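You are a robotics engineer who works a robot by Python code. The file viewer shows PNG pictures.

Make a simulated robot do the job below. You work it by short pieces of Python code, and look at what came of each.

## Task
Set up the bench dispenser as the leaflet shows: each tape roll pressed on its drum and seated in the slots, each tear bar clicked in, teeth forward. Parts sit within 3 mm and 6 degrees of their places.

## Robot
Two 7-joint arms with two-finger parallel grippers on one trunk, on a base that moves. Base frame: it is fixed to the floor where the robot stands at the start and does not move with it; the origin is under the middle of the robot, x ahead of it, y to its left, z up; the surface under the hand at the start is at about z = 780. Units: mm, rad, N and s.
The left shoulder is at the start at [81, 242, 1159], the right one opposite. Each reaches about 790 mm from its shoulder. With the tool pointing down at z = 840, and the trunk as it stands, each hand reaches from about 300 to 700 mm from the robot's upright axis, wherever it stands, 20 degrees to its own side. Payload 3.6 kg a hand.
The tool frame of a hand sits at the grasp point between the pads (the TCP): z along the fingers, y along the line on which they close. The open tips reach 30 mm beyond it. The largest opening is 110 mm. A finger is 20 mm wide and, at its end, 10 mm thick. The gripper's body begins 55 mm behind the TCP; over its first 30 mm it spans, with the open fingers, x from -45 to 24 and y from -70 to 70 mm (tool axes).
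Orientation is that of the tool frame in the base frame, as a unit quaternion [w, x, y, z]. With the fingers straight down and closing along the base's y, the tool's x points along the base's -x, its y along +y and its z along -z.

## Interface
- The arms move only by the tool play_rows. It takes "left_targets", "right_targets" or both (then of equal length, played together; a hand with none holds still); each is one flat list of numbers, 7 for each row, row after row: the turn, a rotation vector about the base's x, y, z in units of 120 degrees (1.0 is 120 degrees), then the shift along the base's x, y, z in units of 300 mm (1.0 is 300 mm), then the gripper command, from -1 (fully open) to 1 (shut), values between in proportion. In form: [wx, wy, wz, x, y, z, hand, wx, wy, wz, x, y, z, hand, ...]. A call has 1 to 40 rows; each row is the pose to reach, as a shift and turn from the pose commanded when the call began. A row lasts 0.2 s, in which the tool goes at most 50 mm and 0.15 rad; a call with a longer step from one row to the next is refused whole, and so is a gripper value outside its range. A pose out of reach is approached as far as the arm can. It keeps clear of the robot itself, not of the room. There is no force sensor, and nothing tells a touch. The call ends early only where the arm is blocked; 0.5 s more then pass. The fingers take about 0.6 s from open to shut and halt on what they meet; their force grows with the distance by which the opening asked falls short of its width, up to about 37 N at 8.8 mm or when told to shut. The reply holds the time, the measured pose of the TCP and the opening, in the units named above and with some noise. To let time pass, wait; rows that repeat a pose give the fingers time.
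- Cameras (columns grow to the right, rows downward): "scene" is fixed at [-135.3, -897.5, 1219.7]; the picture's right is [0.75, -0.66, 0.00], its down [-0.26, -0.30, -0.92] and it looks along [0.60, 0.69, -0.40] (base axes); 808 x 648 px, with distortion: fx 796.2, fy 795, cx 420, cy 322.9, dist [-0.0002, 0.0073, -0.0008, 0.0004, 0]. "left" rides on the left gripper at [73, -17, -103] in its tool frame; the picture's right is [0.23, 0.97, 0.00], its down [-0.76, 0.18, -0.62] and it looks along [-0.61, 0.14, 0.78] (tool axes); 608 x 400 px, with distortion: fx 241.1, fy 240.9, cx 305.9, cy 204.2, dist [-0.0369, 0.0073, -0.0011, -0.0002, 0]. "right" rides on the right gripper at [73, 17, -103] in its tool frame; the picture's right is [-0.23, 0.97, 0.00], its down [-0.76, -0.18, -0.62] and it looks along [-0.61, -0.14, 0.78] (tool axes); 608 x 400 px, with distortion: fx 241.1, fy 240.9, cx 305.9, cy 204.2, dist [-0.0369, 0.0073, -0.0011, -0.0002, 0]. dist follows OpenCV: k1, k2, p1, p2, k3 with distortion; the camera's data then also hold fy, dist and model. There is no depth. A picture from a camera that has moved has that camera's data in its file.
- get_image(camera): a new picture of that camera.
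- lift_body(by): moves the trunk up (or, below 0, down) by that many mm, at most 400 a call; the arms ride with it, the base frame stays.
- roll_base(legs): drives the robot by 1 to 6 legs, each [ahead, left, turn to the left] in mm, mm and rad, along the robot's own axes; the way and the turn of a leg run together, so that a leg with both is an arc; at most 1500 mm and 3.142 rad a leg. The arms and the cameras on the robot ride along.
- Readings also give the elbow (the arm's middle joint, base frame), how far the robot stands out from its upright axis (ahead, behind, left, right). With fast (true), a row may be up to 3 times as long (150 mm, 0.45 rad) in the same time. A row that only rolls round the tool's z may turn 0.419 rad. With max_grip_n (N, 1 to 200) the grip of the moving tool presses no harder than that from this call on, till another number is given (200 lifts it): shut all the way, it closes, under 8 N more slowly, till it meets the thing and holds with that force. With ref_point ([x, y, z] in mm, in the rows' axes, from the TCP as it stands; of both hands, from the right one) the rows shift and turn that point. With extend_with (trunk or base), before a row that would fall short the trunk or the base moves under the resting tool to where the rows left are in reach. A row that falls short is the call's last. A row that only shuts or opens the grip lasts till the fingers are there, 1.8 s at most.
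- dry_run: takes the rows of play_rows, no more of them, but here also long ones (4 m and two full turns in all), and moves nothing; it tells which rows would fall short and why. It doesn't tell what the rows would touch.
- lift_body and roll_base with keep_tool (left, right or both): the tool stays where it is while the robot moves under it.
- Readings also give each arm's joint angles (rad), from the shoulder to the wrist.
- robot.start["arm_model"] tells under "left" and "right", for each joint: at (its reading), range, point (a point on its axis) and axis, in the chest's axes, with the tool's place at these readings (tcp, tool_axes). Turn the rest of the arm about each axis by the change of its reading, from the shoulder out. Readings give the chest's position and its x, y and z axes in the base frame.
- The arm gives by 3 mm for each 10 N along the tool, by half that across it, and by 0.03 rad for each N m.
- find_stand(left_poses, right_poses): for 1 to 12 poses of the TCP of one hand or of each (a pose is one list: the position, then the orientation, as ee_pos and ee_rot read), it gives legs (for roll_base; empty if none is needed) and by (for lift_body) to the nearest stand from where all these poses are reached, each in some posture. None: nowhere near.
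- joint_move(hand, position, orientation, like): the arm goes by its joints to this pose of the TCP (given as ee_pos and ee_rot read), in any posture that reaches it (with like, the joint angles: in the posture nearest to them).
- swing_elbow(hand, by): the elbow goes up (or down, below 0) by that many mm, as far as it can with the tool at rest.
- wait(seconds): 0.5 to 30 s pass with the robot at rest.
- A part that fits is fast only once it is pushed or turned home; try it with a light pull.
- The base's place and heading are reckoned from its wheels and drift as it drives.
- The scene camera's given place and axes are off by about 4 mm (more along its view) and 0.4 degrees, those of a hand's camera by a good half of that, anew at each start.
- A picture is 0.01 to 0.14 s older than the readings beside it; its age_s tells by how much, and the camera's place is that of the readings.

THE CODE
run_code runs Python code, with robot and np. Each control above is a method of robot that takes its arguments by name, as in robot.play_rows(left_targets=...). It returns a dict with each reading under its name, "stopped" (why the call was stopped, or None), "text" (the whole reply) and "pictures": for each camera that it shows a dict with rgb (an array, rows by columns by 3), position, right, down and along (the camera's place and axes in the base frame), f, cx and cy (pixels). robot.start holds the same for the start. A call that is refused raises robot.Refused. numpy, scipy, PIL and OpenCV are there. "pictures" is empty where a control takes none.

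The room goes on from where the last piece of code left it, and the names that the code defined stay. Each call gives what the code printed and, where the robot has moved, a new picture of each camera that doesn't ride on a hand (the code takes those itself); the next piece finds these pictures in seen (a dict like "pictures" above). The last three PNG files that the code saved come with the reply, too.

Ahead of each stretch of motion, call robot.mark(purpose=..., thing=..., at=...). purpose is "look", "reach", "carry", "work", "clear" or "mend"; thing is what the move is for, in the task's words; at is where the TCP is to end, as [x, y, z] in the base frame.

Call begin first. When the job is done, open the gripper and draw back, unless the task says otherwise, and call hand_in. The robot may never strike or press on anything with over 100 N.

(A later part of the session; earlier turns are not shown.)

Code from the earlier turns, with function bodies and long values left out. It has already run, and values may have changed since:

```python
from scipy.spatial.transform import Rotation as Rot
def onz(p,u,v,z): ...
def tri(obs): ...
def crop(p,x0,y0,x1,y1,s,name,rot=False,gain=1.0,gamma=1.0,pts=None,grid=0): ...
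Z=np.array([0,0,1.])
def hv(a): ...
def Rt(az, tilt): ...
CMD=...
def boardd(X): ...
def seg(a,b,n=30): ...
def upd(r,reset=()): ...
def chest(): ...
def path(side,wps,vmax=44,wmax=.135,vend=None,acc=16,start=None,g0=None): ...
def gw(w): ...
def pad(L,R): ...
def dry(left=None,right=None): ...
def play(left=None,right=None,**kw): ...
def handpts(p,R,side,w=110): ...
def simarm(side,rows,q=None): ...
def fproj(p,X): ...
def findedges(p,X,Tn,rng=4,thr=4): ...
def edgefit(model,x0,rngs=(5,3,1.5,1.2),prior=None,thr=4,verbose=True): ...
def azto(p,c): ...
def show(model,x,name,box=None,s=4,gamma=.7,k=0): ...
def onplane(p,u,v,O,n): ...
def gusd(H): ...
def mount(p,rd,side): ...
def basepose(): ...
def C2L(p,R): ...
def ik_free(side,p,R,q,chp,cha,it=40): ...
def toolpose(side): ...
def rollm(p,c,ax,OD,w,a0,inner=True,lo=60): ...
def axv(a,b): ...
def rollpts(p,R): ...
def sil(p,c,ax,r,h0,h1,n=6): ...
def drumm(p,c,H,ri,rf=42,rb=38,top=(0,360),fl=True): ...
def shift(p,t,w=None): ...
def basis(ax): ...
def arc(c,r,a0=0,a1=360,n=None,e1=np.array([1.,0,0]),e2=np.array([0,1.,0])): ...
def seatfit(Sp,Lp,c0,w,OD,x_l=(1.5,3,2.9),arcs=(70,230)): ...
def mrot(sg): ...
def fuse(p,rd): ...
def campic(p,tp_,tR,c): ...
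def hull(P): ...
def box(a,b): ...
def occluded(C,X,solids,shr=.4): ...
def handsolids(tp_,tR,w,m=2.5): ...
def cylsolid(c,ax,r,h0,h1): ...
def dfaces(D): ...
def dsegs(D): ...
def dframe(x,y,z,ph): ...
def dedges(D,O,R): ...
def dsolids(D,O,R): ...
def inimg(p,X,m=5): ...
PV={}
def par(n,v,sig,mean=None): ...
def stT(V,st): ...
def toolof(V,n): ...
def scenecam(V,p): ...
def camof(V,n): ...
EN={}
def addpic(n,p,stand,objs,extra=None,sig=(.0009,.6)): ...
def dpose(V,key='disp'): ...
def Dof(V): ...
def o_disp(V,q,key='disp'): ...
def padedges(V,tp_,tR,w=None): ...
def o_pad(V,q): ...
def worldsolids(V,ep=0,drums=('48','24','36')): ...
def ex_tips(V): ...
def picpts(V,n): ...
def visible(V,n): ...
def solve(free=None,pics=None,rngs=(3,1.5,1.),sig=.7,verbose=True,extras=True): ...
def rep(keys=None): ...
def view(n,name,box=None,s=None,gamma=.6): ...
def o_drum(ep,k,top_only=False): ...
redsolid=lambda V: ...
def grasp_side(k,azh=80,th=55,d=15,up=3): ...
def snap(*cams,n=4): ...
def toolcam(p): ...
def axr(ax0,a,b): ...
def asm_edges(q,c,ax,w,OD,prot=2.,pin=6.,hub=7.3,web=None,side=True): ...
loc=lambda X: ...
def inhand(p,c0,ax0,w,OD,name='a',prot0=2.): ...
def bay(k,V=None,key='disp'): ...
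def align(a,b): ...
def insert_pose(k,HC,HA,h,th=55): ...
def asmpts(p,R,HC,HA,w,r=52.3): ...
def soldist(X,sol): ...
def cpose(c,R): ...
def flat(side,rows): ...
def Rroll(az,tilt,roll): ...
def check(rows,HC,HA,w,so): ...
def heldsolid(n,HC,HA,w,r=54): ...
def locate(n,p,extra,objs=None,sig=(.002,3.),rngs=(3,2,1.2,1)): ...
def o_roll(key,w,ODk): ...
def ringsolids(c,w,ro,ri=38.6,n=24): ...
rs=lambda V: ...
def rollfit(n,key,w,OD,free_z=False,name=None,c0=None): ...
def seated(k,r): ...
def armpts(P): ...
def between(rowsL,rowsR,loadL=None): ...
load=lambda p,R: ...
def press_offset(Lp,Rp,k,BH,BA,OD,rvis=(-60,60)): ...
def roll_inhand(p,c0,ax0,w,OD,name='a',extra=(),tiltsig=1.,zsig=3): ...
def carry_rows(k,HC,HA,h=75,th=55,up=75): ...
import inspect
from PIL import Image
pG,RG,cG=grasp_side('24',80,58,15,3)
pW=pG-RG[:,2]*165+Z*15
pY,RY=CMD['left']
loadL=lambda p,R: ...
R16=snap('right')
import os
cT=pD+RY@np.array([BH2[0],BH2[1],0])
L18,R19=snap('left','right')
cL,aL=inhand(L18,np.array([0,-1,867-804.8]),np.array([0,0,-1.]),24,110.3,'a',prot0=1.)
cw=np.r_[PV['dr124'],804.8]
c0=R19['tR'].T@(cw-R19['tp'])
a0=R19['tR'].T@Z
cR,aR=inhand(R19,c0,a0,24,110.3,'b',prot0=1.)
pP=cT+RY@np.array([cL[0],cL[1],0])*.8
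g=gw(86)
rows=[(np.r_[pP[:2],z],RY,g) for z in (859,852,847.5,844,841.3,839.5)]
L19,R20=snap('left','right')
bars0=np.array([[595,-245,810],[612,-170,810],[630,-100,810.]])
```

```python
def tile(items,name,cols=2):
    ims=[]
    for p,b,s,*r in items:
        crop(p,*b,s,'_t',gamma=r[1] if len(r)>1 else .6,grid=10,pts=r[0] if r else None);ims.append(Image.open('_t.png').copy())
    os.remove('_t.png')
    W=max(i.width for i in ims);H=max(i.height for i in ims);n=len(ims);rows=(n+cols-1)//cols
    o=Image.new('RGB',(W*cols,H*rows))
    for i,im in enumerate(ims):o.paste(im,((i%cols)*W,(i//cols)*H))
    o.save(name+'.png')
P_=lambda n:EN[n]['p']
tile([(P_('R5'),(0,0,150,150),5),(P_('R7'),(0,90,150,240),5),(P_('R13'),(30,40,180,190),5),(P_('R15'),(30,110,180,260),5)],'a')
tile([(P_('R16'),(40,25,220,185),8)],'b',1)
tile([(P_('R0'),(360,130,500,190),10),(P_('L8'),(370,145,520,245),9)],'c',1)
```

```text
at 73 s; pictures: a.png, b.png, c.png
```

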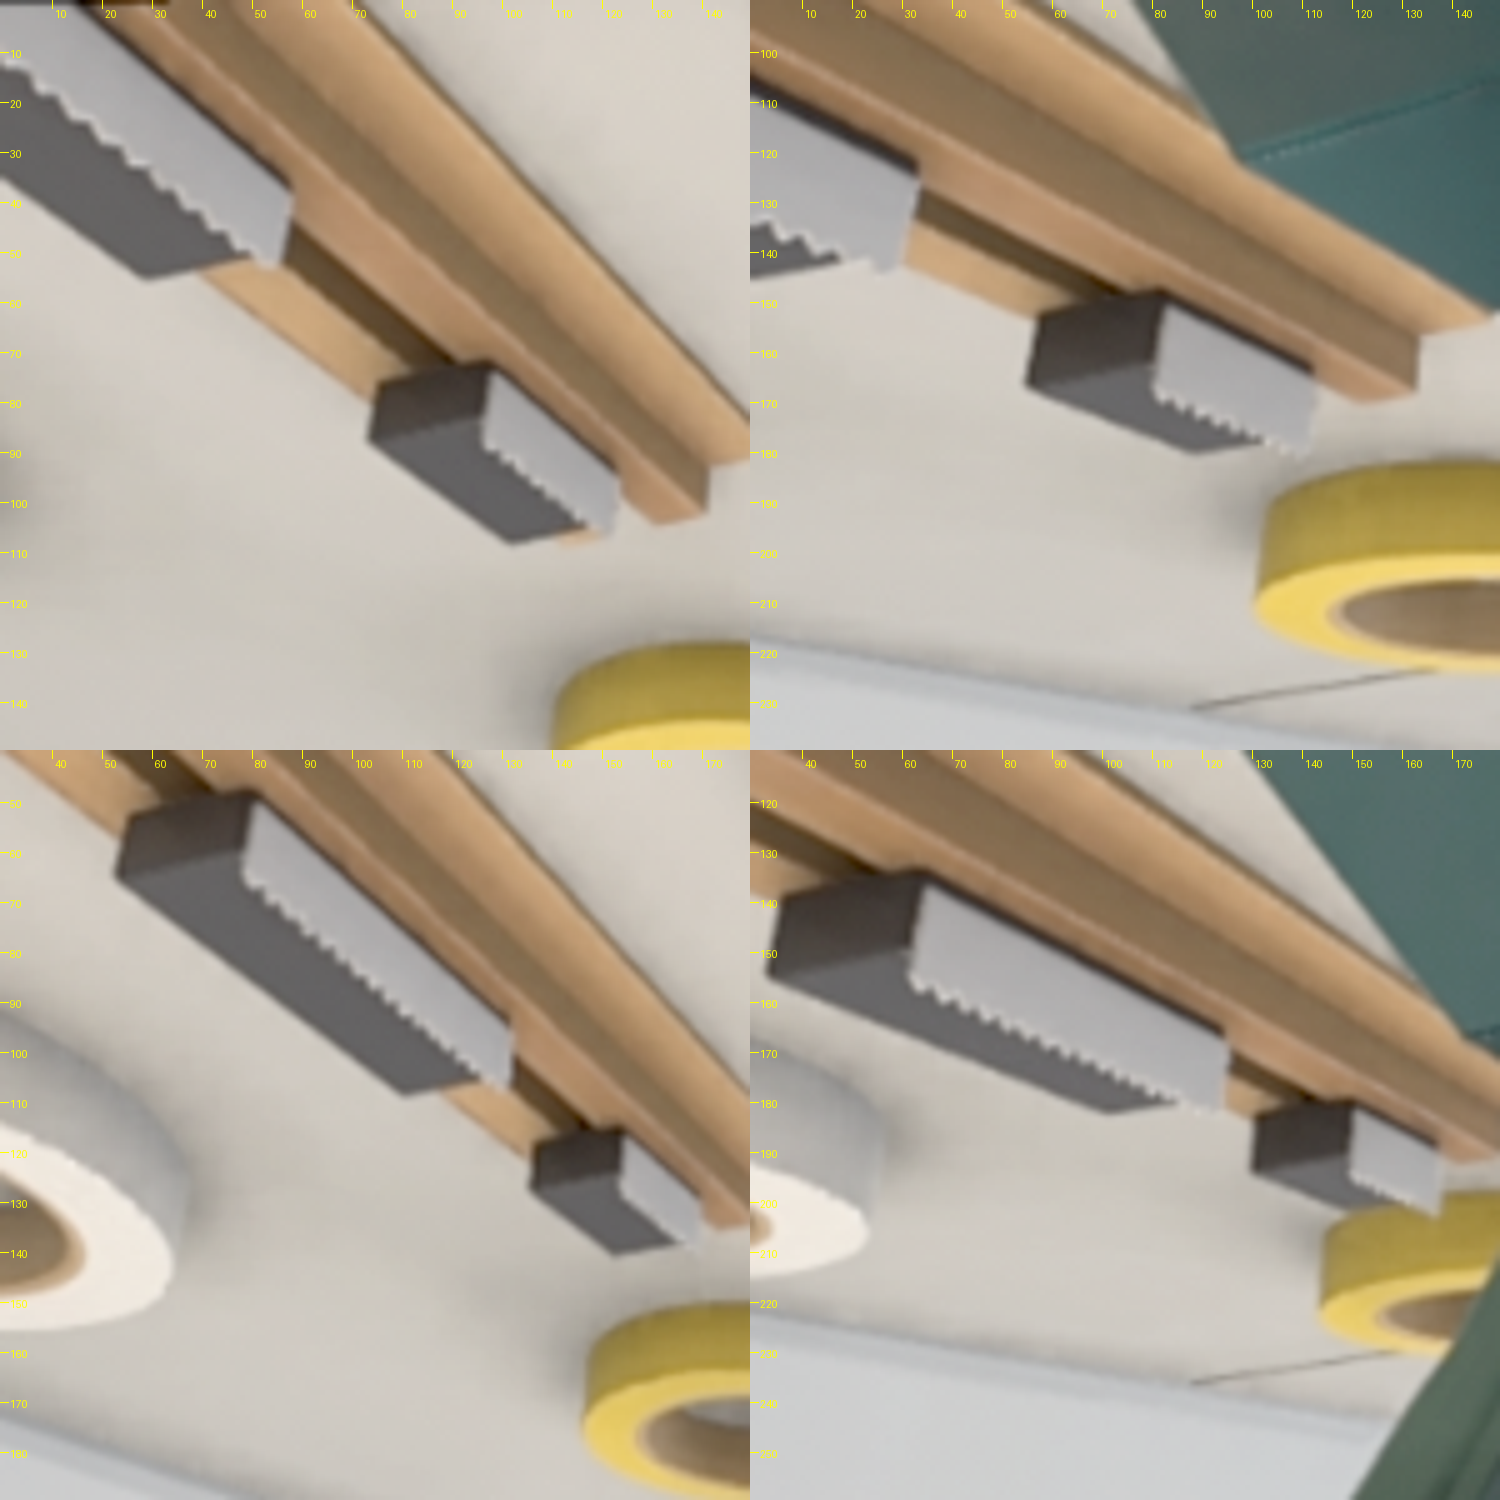

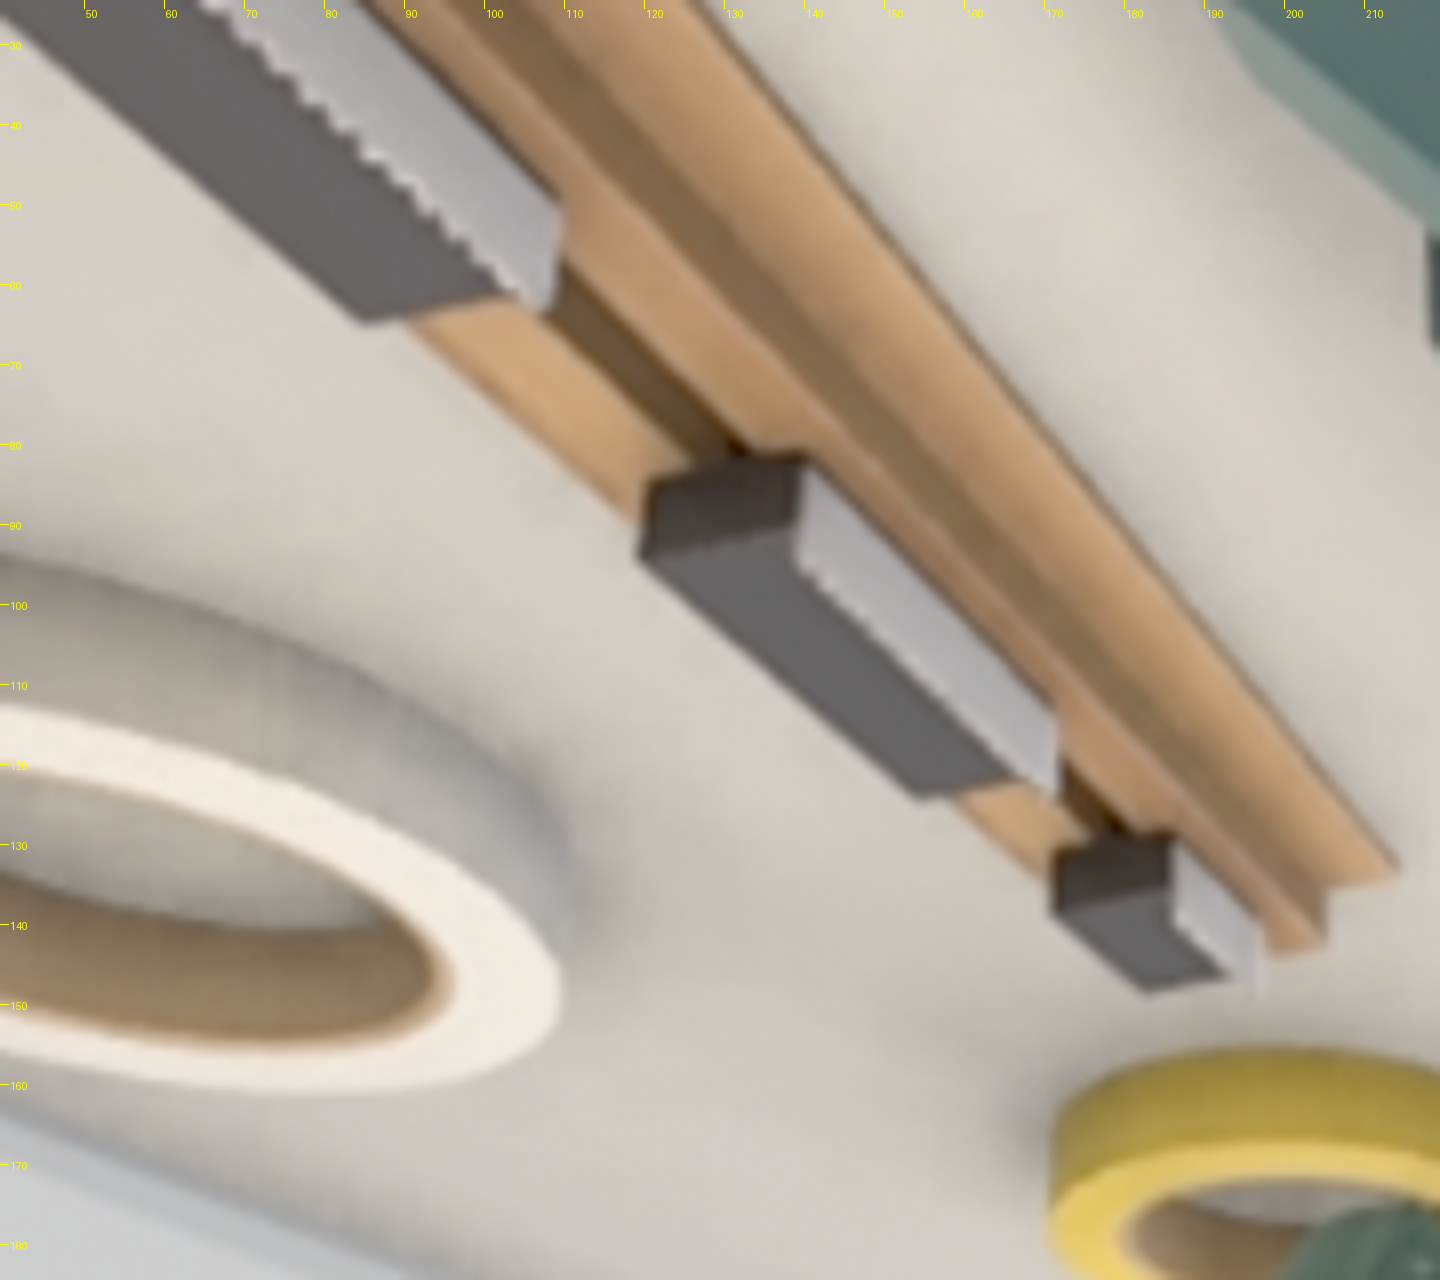

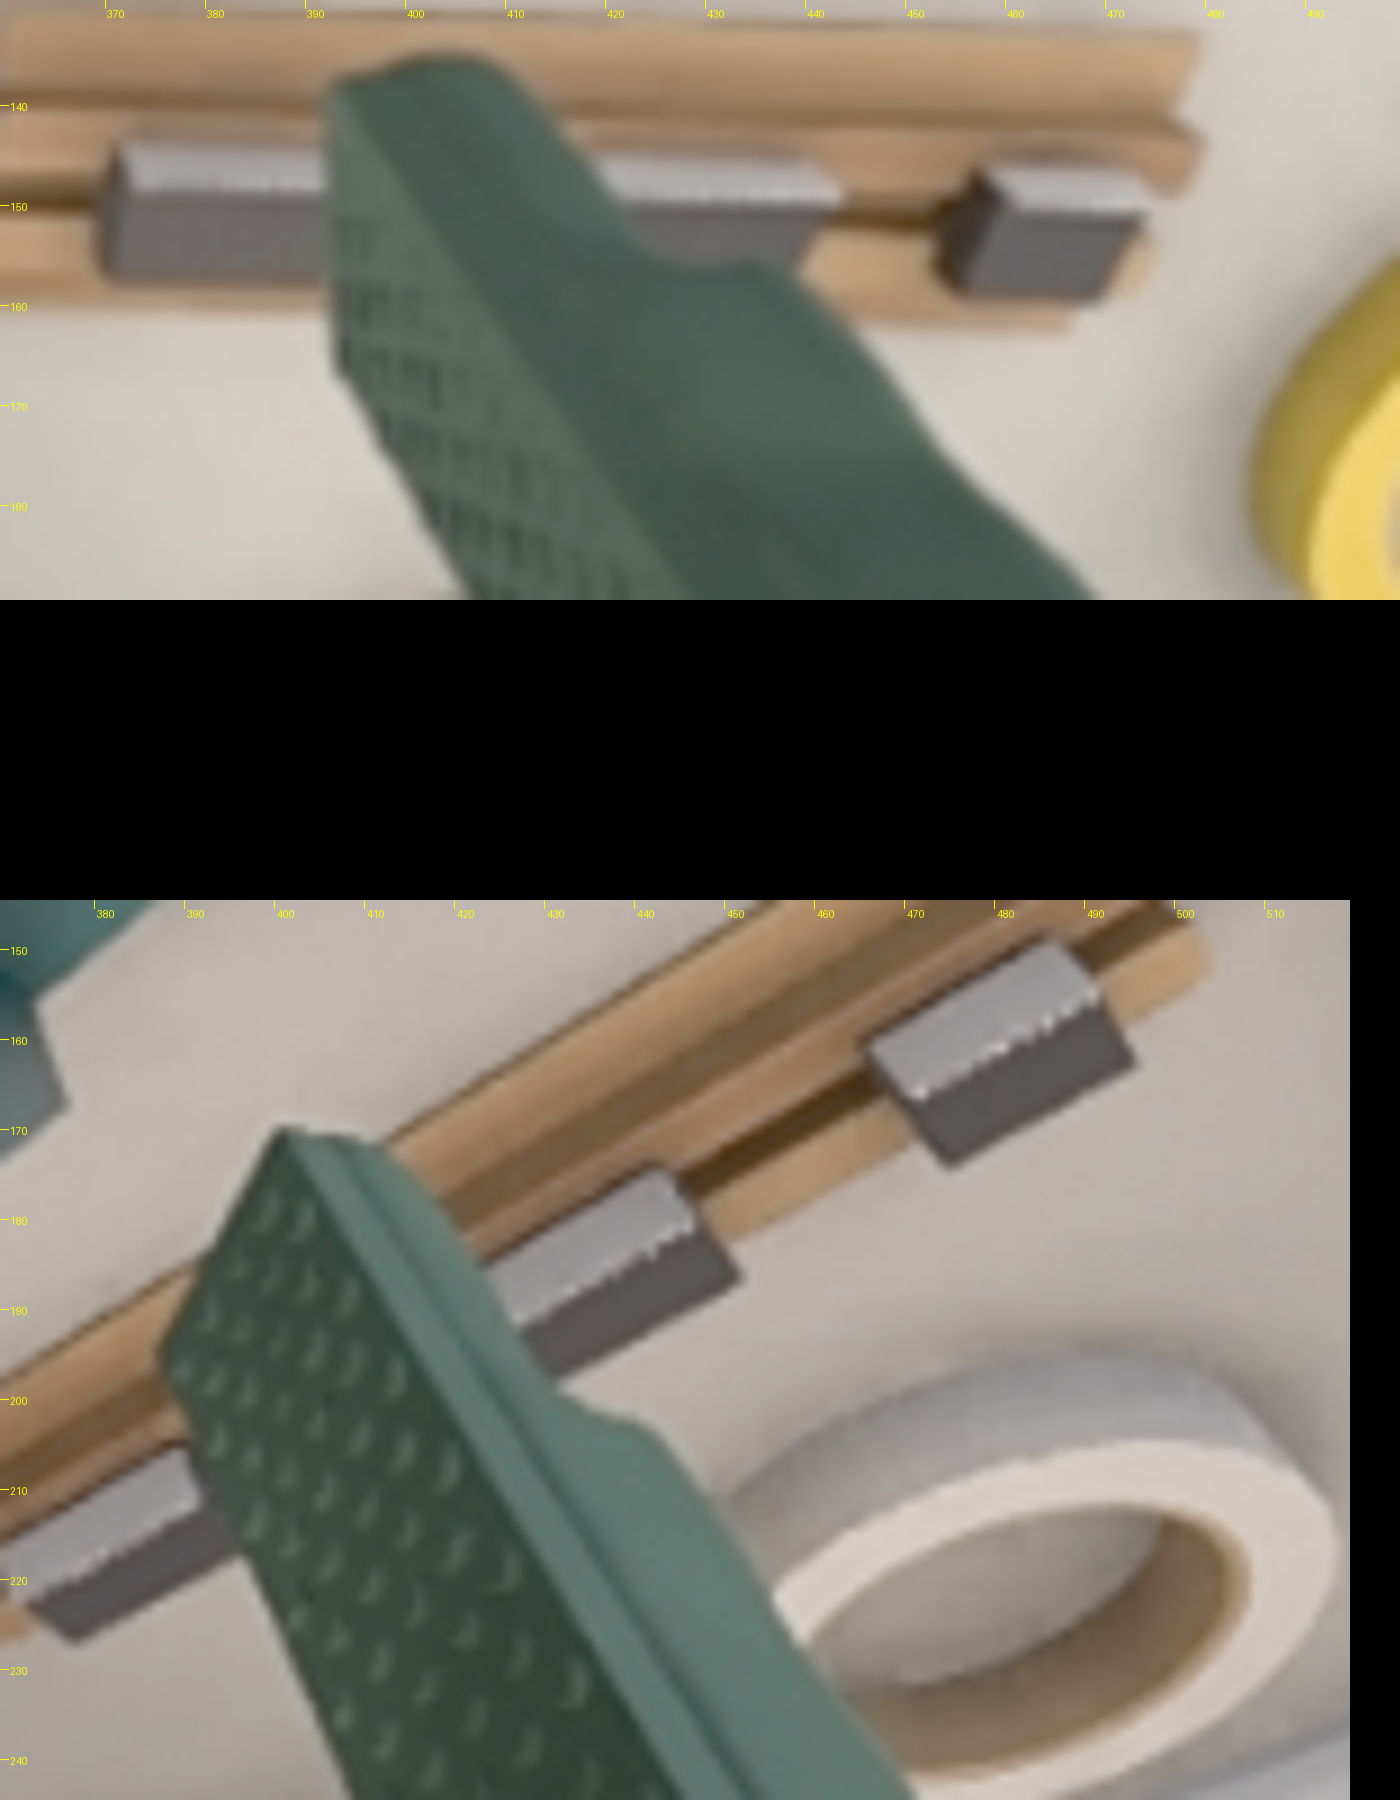

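```python
C_=lambda n:camof(PV,n)
obs={'24 bt-':[('R5',73,87.5),('R7',55,166.5),('R16',171,138.5),('R13',135.7,127),('R15',130,194),('L8',475,174.3)],
'24 bt+':[('R5',102,108.5),('R7',89,180.5),('R16',183,148.7),('R13',152.5,140.7),('L8',496,162.5)],
'24 bb-':[('R5',75.5,76),('R7',57.5,152),('R16',171.3,130),('R13',136.3,118),('R15',130.5,182.5)],
'24 fb-':[('R5',98.5,71.5),('R7',83,147),('R16',186.3,128),('R13',154.5,114.5),('R15',151,179),('L8',465.3,160.7)],
'48 bt-':[('R16',119,94),('R13',52.5,65),('R15',33,155),('R5',-999,0)],
'48 bt+':[('R16',154,124.5),('R13',110,108.7),('R15',101,182.5),('R5',29,55.5),('L8',452,186.3)],
'36 bt-':[('L8',377.7,227.3),('R0',370,157.3)],
'36 bt+':[('R16',85.3,65),]}
for k,o in obs.items():
    o=[(C_(n),u,v) for n,u,v in o if u>-900]
    if len(o)>1:
        X,r=tri(o);print(k,X,r)
    else: print(k,onz(o[0][0],o[0][1],o[0][2],812))
```

```text
24 bt- [ 625.68 -122.02  807.3 ] [array([ 0.9, -0. ]), array([0.3, 0.2]), array([-0.1,  0.1]), array([-0.1,  0.5]), array([-0.5, -0.4]), array([-0.4, -0. ])]
24 bt+ [632.54 -95.87 807.24] [array([ 0.3, -0. ]), array([ 0.4, -0.3]), array([-0.4,  0.2]), array([0.3, 0. ]), array([-0.2,  0.2])]
24 bb- [ 624.68 -122.81  795.87] [array([ 0.2, -0.4]), array([-0. ,  0.1]), array([-0.1,  0.5]), array([ 0.1, -0.2]), array([-0.1, -0.2])]
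24 fb- [ 605.51 -116.83  795.49] [array([ 0.1, -0. ]), array([0.1, 0.7]), array([-0.,  0.]), array([-0. ,  0.2]), array([-0.9,  0.1]), array([-0.5, -0.7])]
48 bt- [ 605.2  -201.78  807.93] [array([0.3, 0.5]), array([ 0.2, -0.1]), array([-0.8, -0.5])]
48 bt+ [ 618.58 -152.28  807.13] [array([0.2, 0.1]), array([ 0.3, -0. ]), array([-0.3, -0.5]), array([ 0.5, -0.1]), array([0.2, 0.5])]
36 bt- [ 587.2  -273.21  807.04] [array([-0.3, -0.2]), array([0.2, 0.3])]
36 bt+ [ 592.05 -237.92  812.  ]
at 73 s; pictures: none, as the robot has not moved
```

```python
def ledge(a,b,step=2.,m=1.2):
    a=np.array(a,float);b=np.array(b,float);L=np.linalg.norm(b-a);n=max(2,int(round(L))//int(step));t=np.linspace(m/L,1-m/L,n)
    return a+t[:,None]*(b-a),np.tile((b-a)/L,(n,1))
def lpts(a,b,n,m=1.3):
    a=np.array(a,float);b=np.array(b,float);L=np.linalg.norm(b-a);t=np.linspace(m/L,1-m/L,n)
    return a+t[:,None]*(b-a),np.tile((b-a)/L,(n,1))
# bar frame: x = toward the back, y = left, z = up; origin under the middle of the body
BS=np.array([10.,10.,12.,3.,1.,15.])   # back, front, height, extra length, blade bottom, blade top
def bar_local(k,S):
    b,f,h,e,zb,zt_=S;l=(int(k)+e)/2;nl=int(k)//3;E=[]
    E.append(lpts((b,-l,h),(b,l,h),nl));E.append(lpts((b,-l,0),(b,l,0),nl));E.append(lpts((-f,-l,zb),(-f,l,zb),nl))
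    for s in(-1,1):
        E+=[lpts((-f+2,s*l,h),(b,s*l,h),7),lpts((-f,s*l,0),(b,s*l,0),7),lpts((b,s*l,0),(b,s*l,h),5),lpts((-f,s*l,zb),(-f,s*l,h),5)]
    return np.vstack([a for a,_ in E]),np.vstack([a for _,a in E])
def bar_solids(k,O,R,S=None,m=.5):
    b,f,h,e,zb,zt_=BS if S is None else S;l=(int(k)+e)/2
    return [hull(O+np.array(B)@R.T) for B in(box((-f+m,-l+m,-1),(b-m,l-m,h-m)),box((-f+.3,-l+m,zb+m),(-f+1,l-m,zt_+1)))]
def barpose(V,k):
    x=V['bar'+k];return np.array([x[0],x[1],V['zrack'][0]]),Rot.from_euler('z',x[2],degrees=True).as_matrix()
nB=hv(-14.7);lB=hv(75.3)
for k,c in(('24',np.array([629.1,-108.9,0])),('48',np.array([611.9,-177.0,0])),('36',np.array([587.2,-273.2,0])+lB*19.5)):
    c=c-nB*10;par('bar'+k,[c[0],c[1],-14.7],[4,4,2])
par('zrack',[795.4],1.);par('BS',BS,[.01,1,.7,.7,1,.01])
RACK=['36','48','24']
def o_bars(V,q):
    Xs=[];Ts=[]
    for k in RACK:
        O,R=barpose(V,k);X,T_=bar_local(k,V['BS']);Xs.append(O+X@R.T);Ts.append(T_@R.T)
    return np.vstack(Xs),np.vstack(Ts)
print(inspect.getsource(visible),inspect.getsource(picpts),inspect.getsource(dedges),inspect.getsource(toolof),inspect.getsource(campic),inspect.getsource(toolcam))
for n in EN: print(n,EN[n]['stand'],[o.__name__ for o in EN[n]['objs']])
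```

```text
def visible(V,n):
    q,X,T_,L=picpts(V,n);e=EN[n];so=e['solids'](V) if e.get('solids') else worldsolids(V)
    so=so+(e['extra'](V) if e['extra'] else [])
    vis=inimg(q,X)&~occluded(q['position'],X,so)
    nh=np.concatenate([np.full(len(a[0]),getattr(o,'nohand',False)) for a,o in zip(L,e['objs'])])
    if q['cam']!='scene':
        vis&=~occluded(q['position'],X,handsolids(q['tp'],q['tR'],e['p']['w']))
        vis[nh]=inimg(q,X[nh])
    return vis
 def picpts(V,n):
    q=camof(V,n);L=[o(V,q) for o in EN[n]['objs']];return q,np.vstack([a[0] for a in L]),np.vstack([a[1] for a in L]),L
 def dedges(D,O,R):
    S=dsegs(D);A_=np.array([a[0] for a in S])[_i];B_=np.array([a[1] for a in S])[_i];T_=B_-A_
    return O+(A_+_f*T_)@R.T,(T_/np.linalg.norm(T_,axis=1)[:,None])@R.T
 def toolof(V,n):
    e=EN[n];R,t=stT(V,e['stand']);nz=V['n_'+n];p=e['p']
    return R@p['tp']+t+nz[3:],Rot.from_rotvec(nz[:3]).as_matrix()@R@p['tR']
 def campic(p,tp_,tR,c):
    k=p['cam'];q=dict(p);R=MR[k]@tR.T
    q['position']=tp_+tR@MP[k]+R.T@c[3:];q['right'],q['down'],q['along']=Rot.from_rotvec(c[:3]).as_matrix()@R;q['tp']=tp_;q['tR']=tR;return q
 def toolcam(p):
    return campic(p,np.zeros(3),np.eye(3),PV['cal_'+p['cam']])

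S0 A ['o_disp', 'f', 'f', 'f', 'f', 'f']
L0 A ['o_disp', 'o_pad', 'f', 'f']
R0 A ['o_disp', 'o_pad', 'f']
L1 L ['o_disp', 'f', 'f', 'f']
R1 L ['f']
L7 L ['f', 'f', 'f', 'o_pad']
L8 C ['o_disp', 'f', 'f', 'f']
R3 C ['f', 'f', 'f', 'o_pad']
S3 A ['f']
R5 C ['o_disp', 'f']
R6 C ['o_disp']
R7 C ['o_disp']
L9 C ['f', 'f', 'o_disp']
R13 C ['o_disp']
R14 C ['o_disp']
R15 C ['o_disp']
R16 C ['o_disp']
at 73 s; pictures: none, as the robot has not moved
```

```python
addpic('R16',R16,'C',[o_disp],lambda V:[seated('36',53),seated('48',54)],sig=(.002,3.));solve(free=['n_R16'],pics=['R16'],rngs=(3,1.5,1),extras=False)
def bsol(V): return [s for k in RACK for s in bar_solids(k,*barpose(V,k),V['BS'])]
bp=['R0','L1','L8','R5','R6','R7','R13','R14','R15','R16','S0','L0']
for n in bp:
    e=EN[n]
    if o_bars not in e['objs']:
        e['objs']=e['objs']+[o_bars];ex=e['extra'];e['extra']=(lambda ex:lambda V:(ex(V) if ex else [])+bsol(V))(ex)
solve(free=['bar36','bar48','bar24','zrack','BS'],pics=bp,rngs=(2,1.2,1),extras=False)
rep(['bar36','bar48','bar24','zrack','BS'])
def vv(n,b,s):
    q,X,_,_=picpts(PV,n);return (q,b,s,fproj(q,X[visible(PV,n)]))
tile([vv('R5',(0,0,150,150),5),vv('R15',(30,110,180,260),5),vv('R16',(50,15,200,165),5),vv('L8',(360,120,510,270),5)],'a')
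```

```text
{'R16': (289, 295, 0.17)}
{'R0': (557, 570, 0.2), 'L1': (586, 602, 0.12), 'L8': (643, 678, 0.14), 'R5': (356, 379, 0.18), 'R6': (219, 232, 0.12), 'R7': (254, 266, 0.19), 'R13': (305, 322, 0.13), 'R14': (334, 356, 0.14), 'R15': (299, 336, 0.21), 'R16': (461, 476, 0.15), 'S0': (1006, 1051, 0.16), 'L0': (630, 634, 0.16)}
bar36 [ 582.74 -252.24  -14.63] +- [0.15 0.08 0.35]
bar48 [ 602.3  -174.78  -14.38] +- [0.15 0.07 0.18]
bar24 [ 619.35 -107.14  -14.47] +- [0.16 0.09 0.32]
zrack [795.42] +- [0.14]
BS [10.   11.54 12.62  2.83  2.72 15.  ] +- [0.01 0.11 0.12 0.08 0.15 0.01]
at 73 s; pictures: a.png
```

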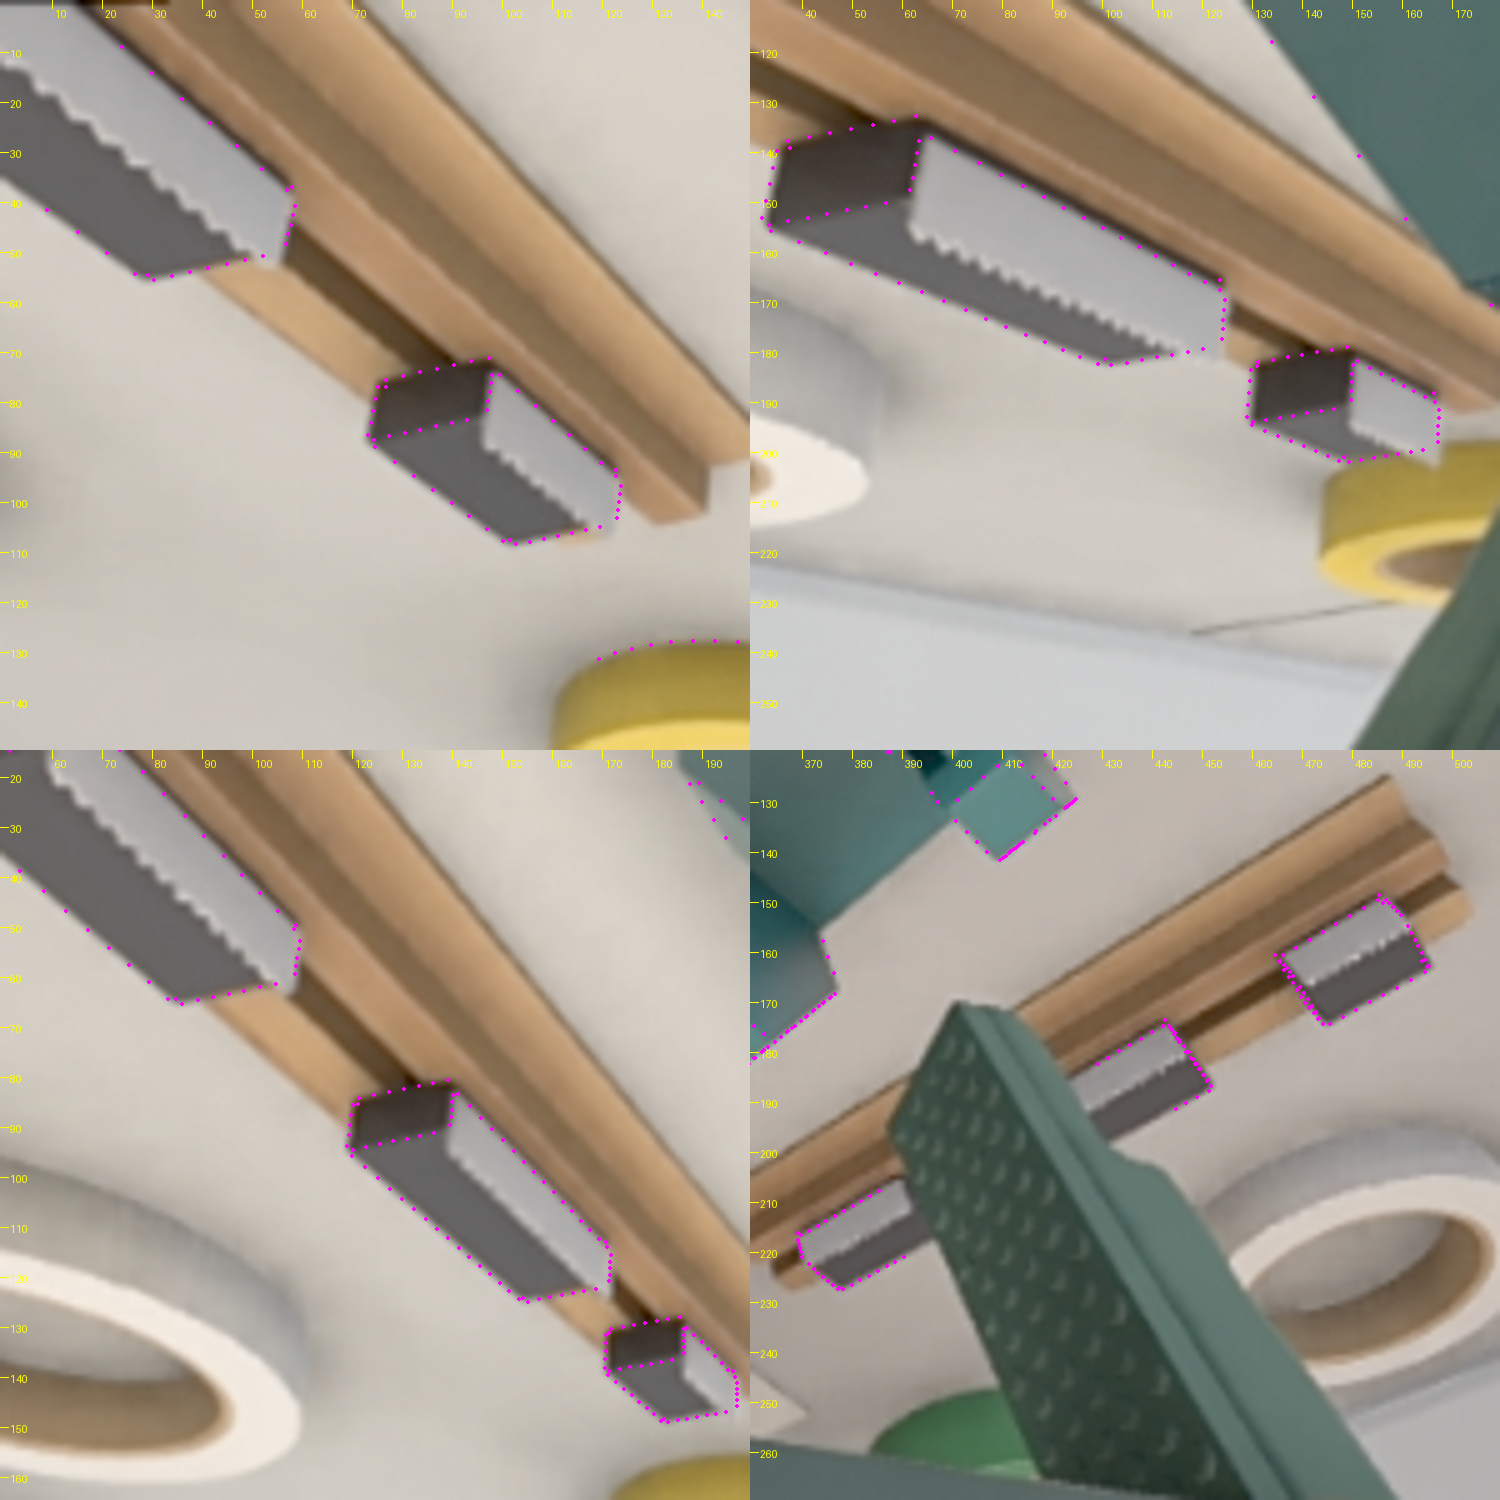

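```python
def flat_roll(p,c0,zc,OD=110.3,extra=(),name='a'):
    q=campic(p,p['tp'],p['tR'],PV['cal_'+p['cam']]);hs=handsolids(p['tp'],p['tR'],p['w'])+list(extra)
    def gen(x):
        c=x[:3];a=azto(q,c)
        L=[arc(c+Z*11.2,x[3]/2,a+85,a+275,n=50),arc(c-Z*11.1,x[3]/2,a-60,a+60,n=30),arc(c+Z*12,41.1,a-100,a+100,n=30),arc(c+Z*14,6.9,n=14),arc(c+Z*14,33.4,a+100,a+260,n=24)]
        return np.vstack([l[0] for l in L]),np.vstack([l[1] for l in L])
    x0=np.array([*c0[:2],zc,OD]);vis=~occluded(q['position'],gen(x0)[0],hs)
    def m(x):
        X,T_=gen(x);return [(q,X[vis],T_[vis])]
    x=edgefit(m,x0,rngs=(3,1.5,1),prior=lambda x:[(x[2]-zc)/.7,(x[3]-OD)/.4]);show(m,x,name)
    ct=p['tR'].T@(x[:3]-p['tp']);print('roll',x,'in tool',ct);return x[:3],ct
cY,ct=flat_roll(R20,PV['dr124'],804.6,extra=handsolids(L19['tp'],L19['tR'],L19['w'],5))
th=58;c_,s_=np.cos(np.radians(th)),np.sin(np.radians(th))
def tool_c(s,a): return np.array([10-(c_*s+s_*a),0,30-(s_*s-c_*a)])
print(tool_c(3,4),tool_c(-16,4))
cYc=pW+RG@(ct+[0,.16,0])   # roll centre in the commanded frame
cYc[2]=804.6
pPre=cYc-RG@tool_c(3,4)-RG[:,2]*23
print(cYc,pPre)
def bar_grasp(k,tip=3.):
    O,R=barpose(PV,k);c=O+R[:,0]*(PV['BS'][0]-PV['BS'][1])/2;return c+Z*(30+tip),Rt(-14.5-90,0)
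pB,RB=bar_grasp('36');pBh=pB+Z*38
pl,_=CMD['left']
rowsL=path('left',[(np.r_[pl[:2],905]+[5,8,0],RY,gw(86)),(np.array([385,-290,975.]),Rt(-122,0),gw(70)),(np.array([545,-225,965.]),RB,gw(48)),(pBh+Z*35,RB,gw(44)),(pBh,RB,gw(44))],vend=10)
rR=path('right',[(pPre-RG[:,2]*60,RG,-1.),(pPre,RG,-1.)],vmax=30,vend=6)
rowsR=[(pW,RG,-1.)]*4+rR
print(len(rowsL),len(rowsR),between(rowsL,rowsR))
sol=worldsolids(PV,1,())+[seated('36',53),seated('48',54)]
print([round(soldist(handpts(p,R,'left',55*(1-g)),sol)) for p,R,g in rowsL])
print([round(boardd(np.vstack([handpts(p,R,'left',55*(1-g))])).min()) for p,R,g in rowsL])
full=rowsL+[(pB,RB,gw(44))]
print([round(boardd(armpts(P)).min()-48) for q,e,P in simarm('left',full)], boardd(handpts(pB,RB,'left',44)).min())
print(dry(left=full,right=rowsR))
print(handpts(pPre+RG[:,2]*23,RG,'right')[:,2].min())
```

```text
n 86 of 96 med 0.31 rms 0.67 sd [0.15 0.77 0.85 0.57]
roll [ 302.31 -412.76  797.3   115.47] in tool [-17.61  -1.83 199.86]
[ 5.02  0.   29.58] [15.09  0.   45.69]
[ 302.62 -413.88  804.6 ] [ 294.42 -460.41  828.21]
15 12 [50, 59, 85, 125, 156, 185, 211, 234, 245, 256, 255, 241, 236, 234, 233]
[115, 111, 128, 115, 86, 79, 71, 69, 57, 50, 58, 64, 69, 59, 58]
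[96, 109, 119, 119, 118, 118, 102, 79, 69, 71, 67, 46, 41, 41, 41]
[157, 170, 180, 179, 177, 176, 157, 131, 110, 97, 77, 54, 42, 39, 39, 38] 41.00282469685286
every row is in reach
791.6390380768715
at 73 s; pictures: scene, a.png
```

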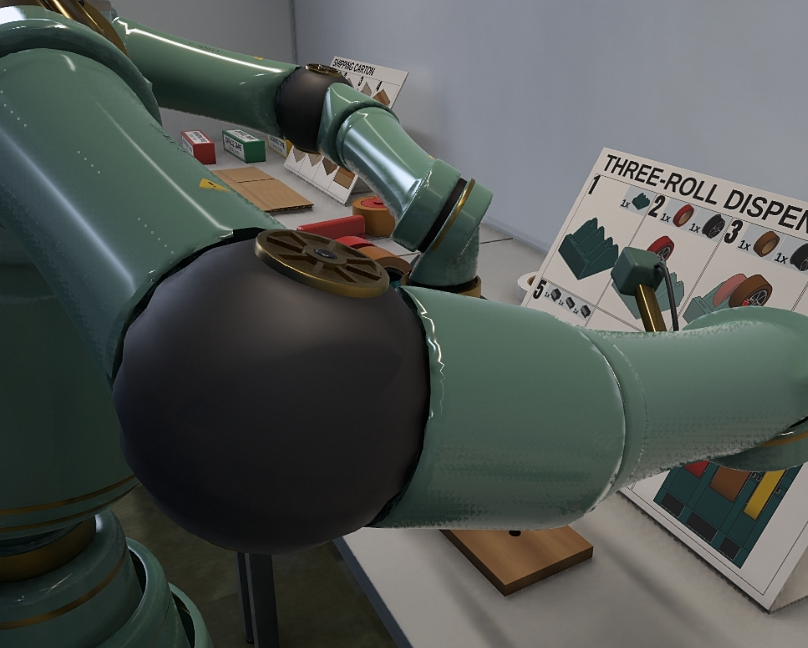

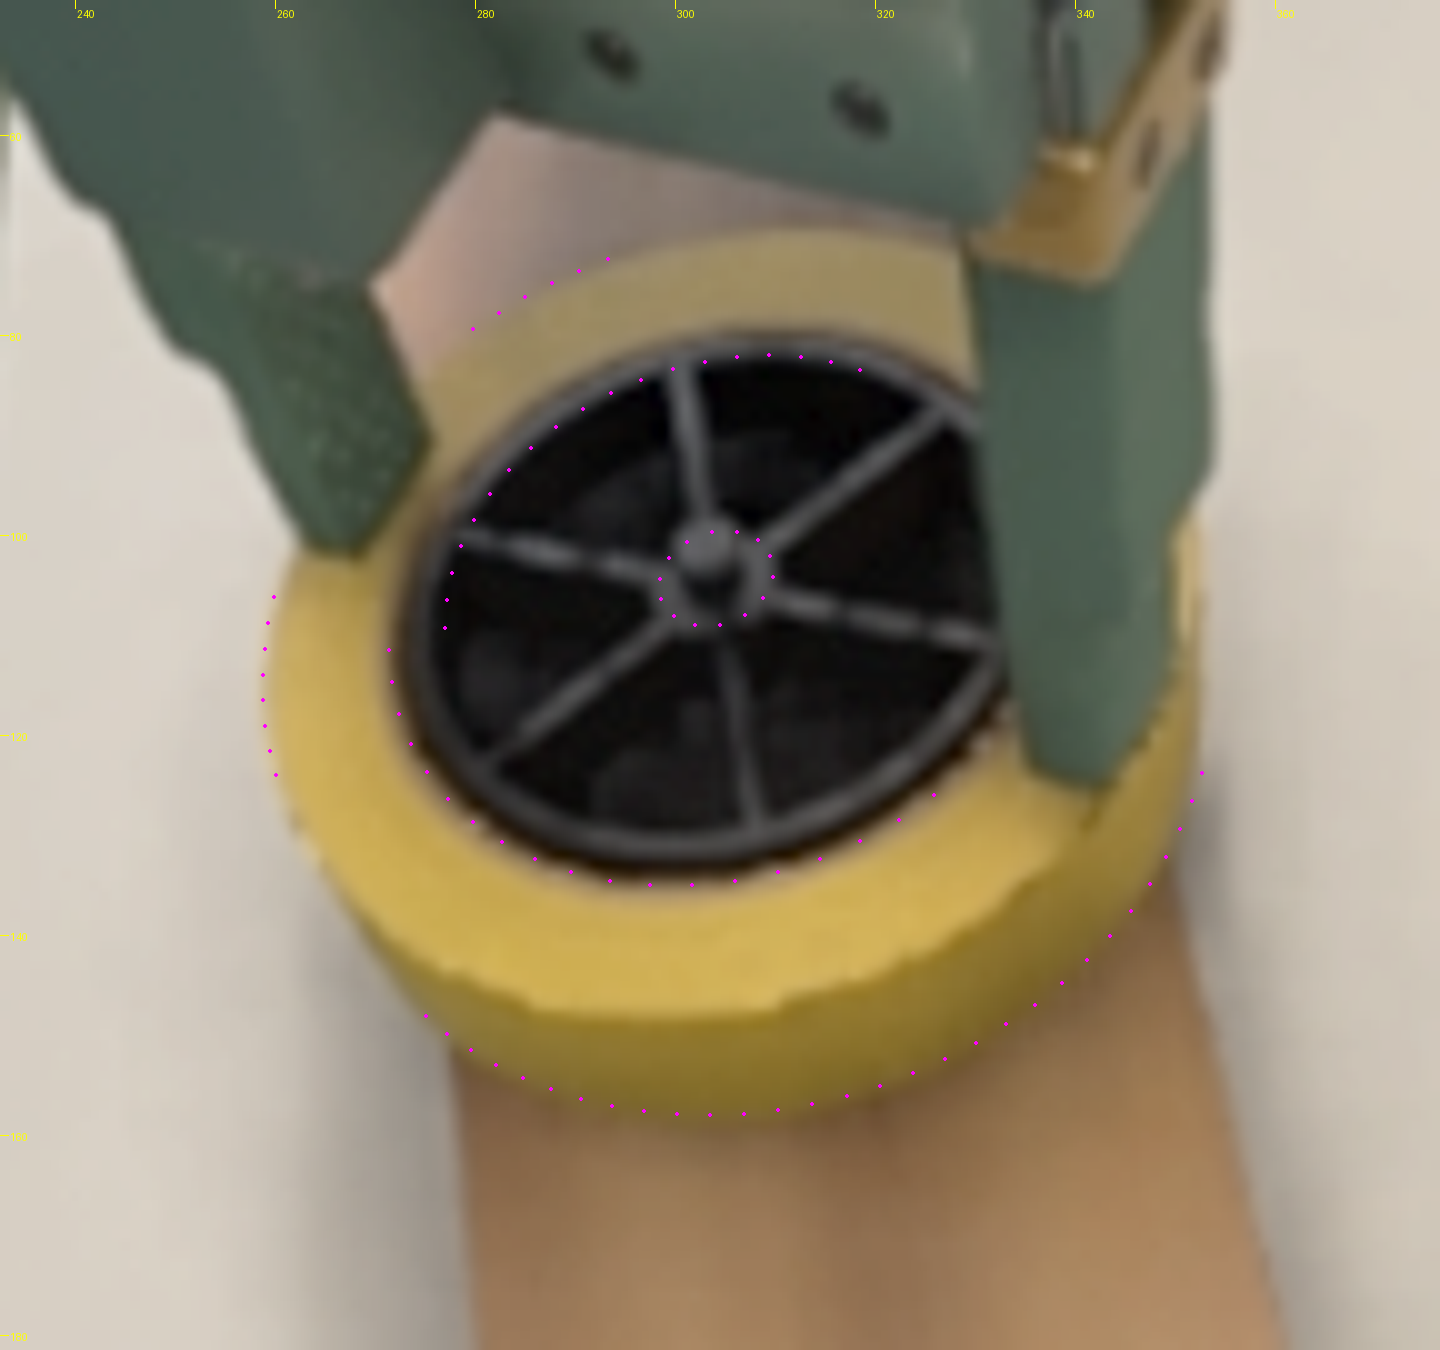

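```python
q=campic(R20,R20['tp'],R20['tR'],PV['cal_right']);v=cY-q['position'];cw=q['position']+v*(804.6-q['position'][2])/v[2]
ct=R20['tR'].T@(cw-R20['tp']);cYc=pW+RG@(ct+[0,.16,0]);print(cw,ct,cYc);cYc[2]=804.6
pPre=cYc-RG@tool_c(3,4)-RG[:,2]*26
rR=path('right',[(pPre-RG[:,2]*60,RG,-1.),(pPre,RG,-1.)],vmax=24,acc=12,vend=5)
rowsR=[(pW,RG,-1.)]*4+rR
print(len(rowsR),min(between(rowsL,rowsR)))
robot.mark(purpose='reach',thing='yellow tape roll on its drum (right hand), 36 mm tear bar (left hand)',at=[float(v) for v in pPre])
play(left=rowsL,right=rowsR)
L20,R21=snap('left','right')
c0=RG.T@(cYc-pPre);a0=RG.T@Z
cR,aR=inhand(R21,c0,a0,24,110.3,'a',prot0=2.)
addpic('L20',L20,'C',[o_bars],bsol,sig=(.002,3.));solve(free=['n_L20'],pics=['L20'],rngs=(4,2,1.2,1),extras=False);rep(['n_L20'])
tp_,tR=toolof(PV,'L20');print('true-cmd',tp_-pBh,np.degrees(Rot.from_matrix(tR@RB.T).as_rotvec()))
view('L20','b',box=(200,0,420,260))
```

```text
[ 301.83 -419.04  804.6 ] [-14.77  -1.19 190.66] [ 302.16 -420.19  804.32]
13 50
left t 76.4 pos [ 581.1 -252.3  867. ] err [-0.89 -0.26  0.58] rot err deg [ 0.16 -0.02 -0.29] w 44.1 q [1.562, 0.18, -1.597, 1.049, 1.969, -1.719, -0.136] elb [442.3, -3.4, 1101.5]
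right t 76.4 pos [ 293.5 -468.9  829.6] err [-0.01  0.32 -0.19] rot err deg [-0.06  0.07 -0.17] w 110.2 q [0.665, 1.164, -1.004, 1.836, 2.489, -1.122, 1.852] elb [3.5, -699.1, 1039.5]
n 56 of 58 med 0.16 rms 0.43 sd [0.07 0.1  0.39]
n 220 of 222 med 0.12 rms 0.22 sd [0.09 0.04 0.18 0.   0.   0.2  0.12 0.27 0.13 0.16]
centre [ 4.67 -0.9  55.24] stage1 [ 5.05 -0.93 55.41] was [ 5.02  0.   55.58] tilt [0.47 0.04] OD,prot,pin,hub,web [110.62   1.79   5.2    7.17   1.16]
{'L20': (85, 95, 0.29)}
n_L20 [ 0.01  0.01 -0.   -1.14  0.55 -1.29] +- [0.11 0.11 0.09 0.16 0.21 0.53]
true-cmd [-1.37  0.2  -1.55] [ 0.06 -0.07 -0.19]
at 76 s; pictures: scene, a.png, b.png
```

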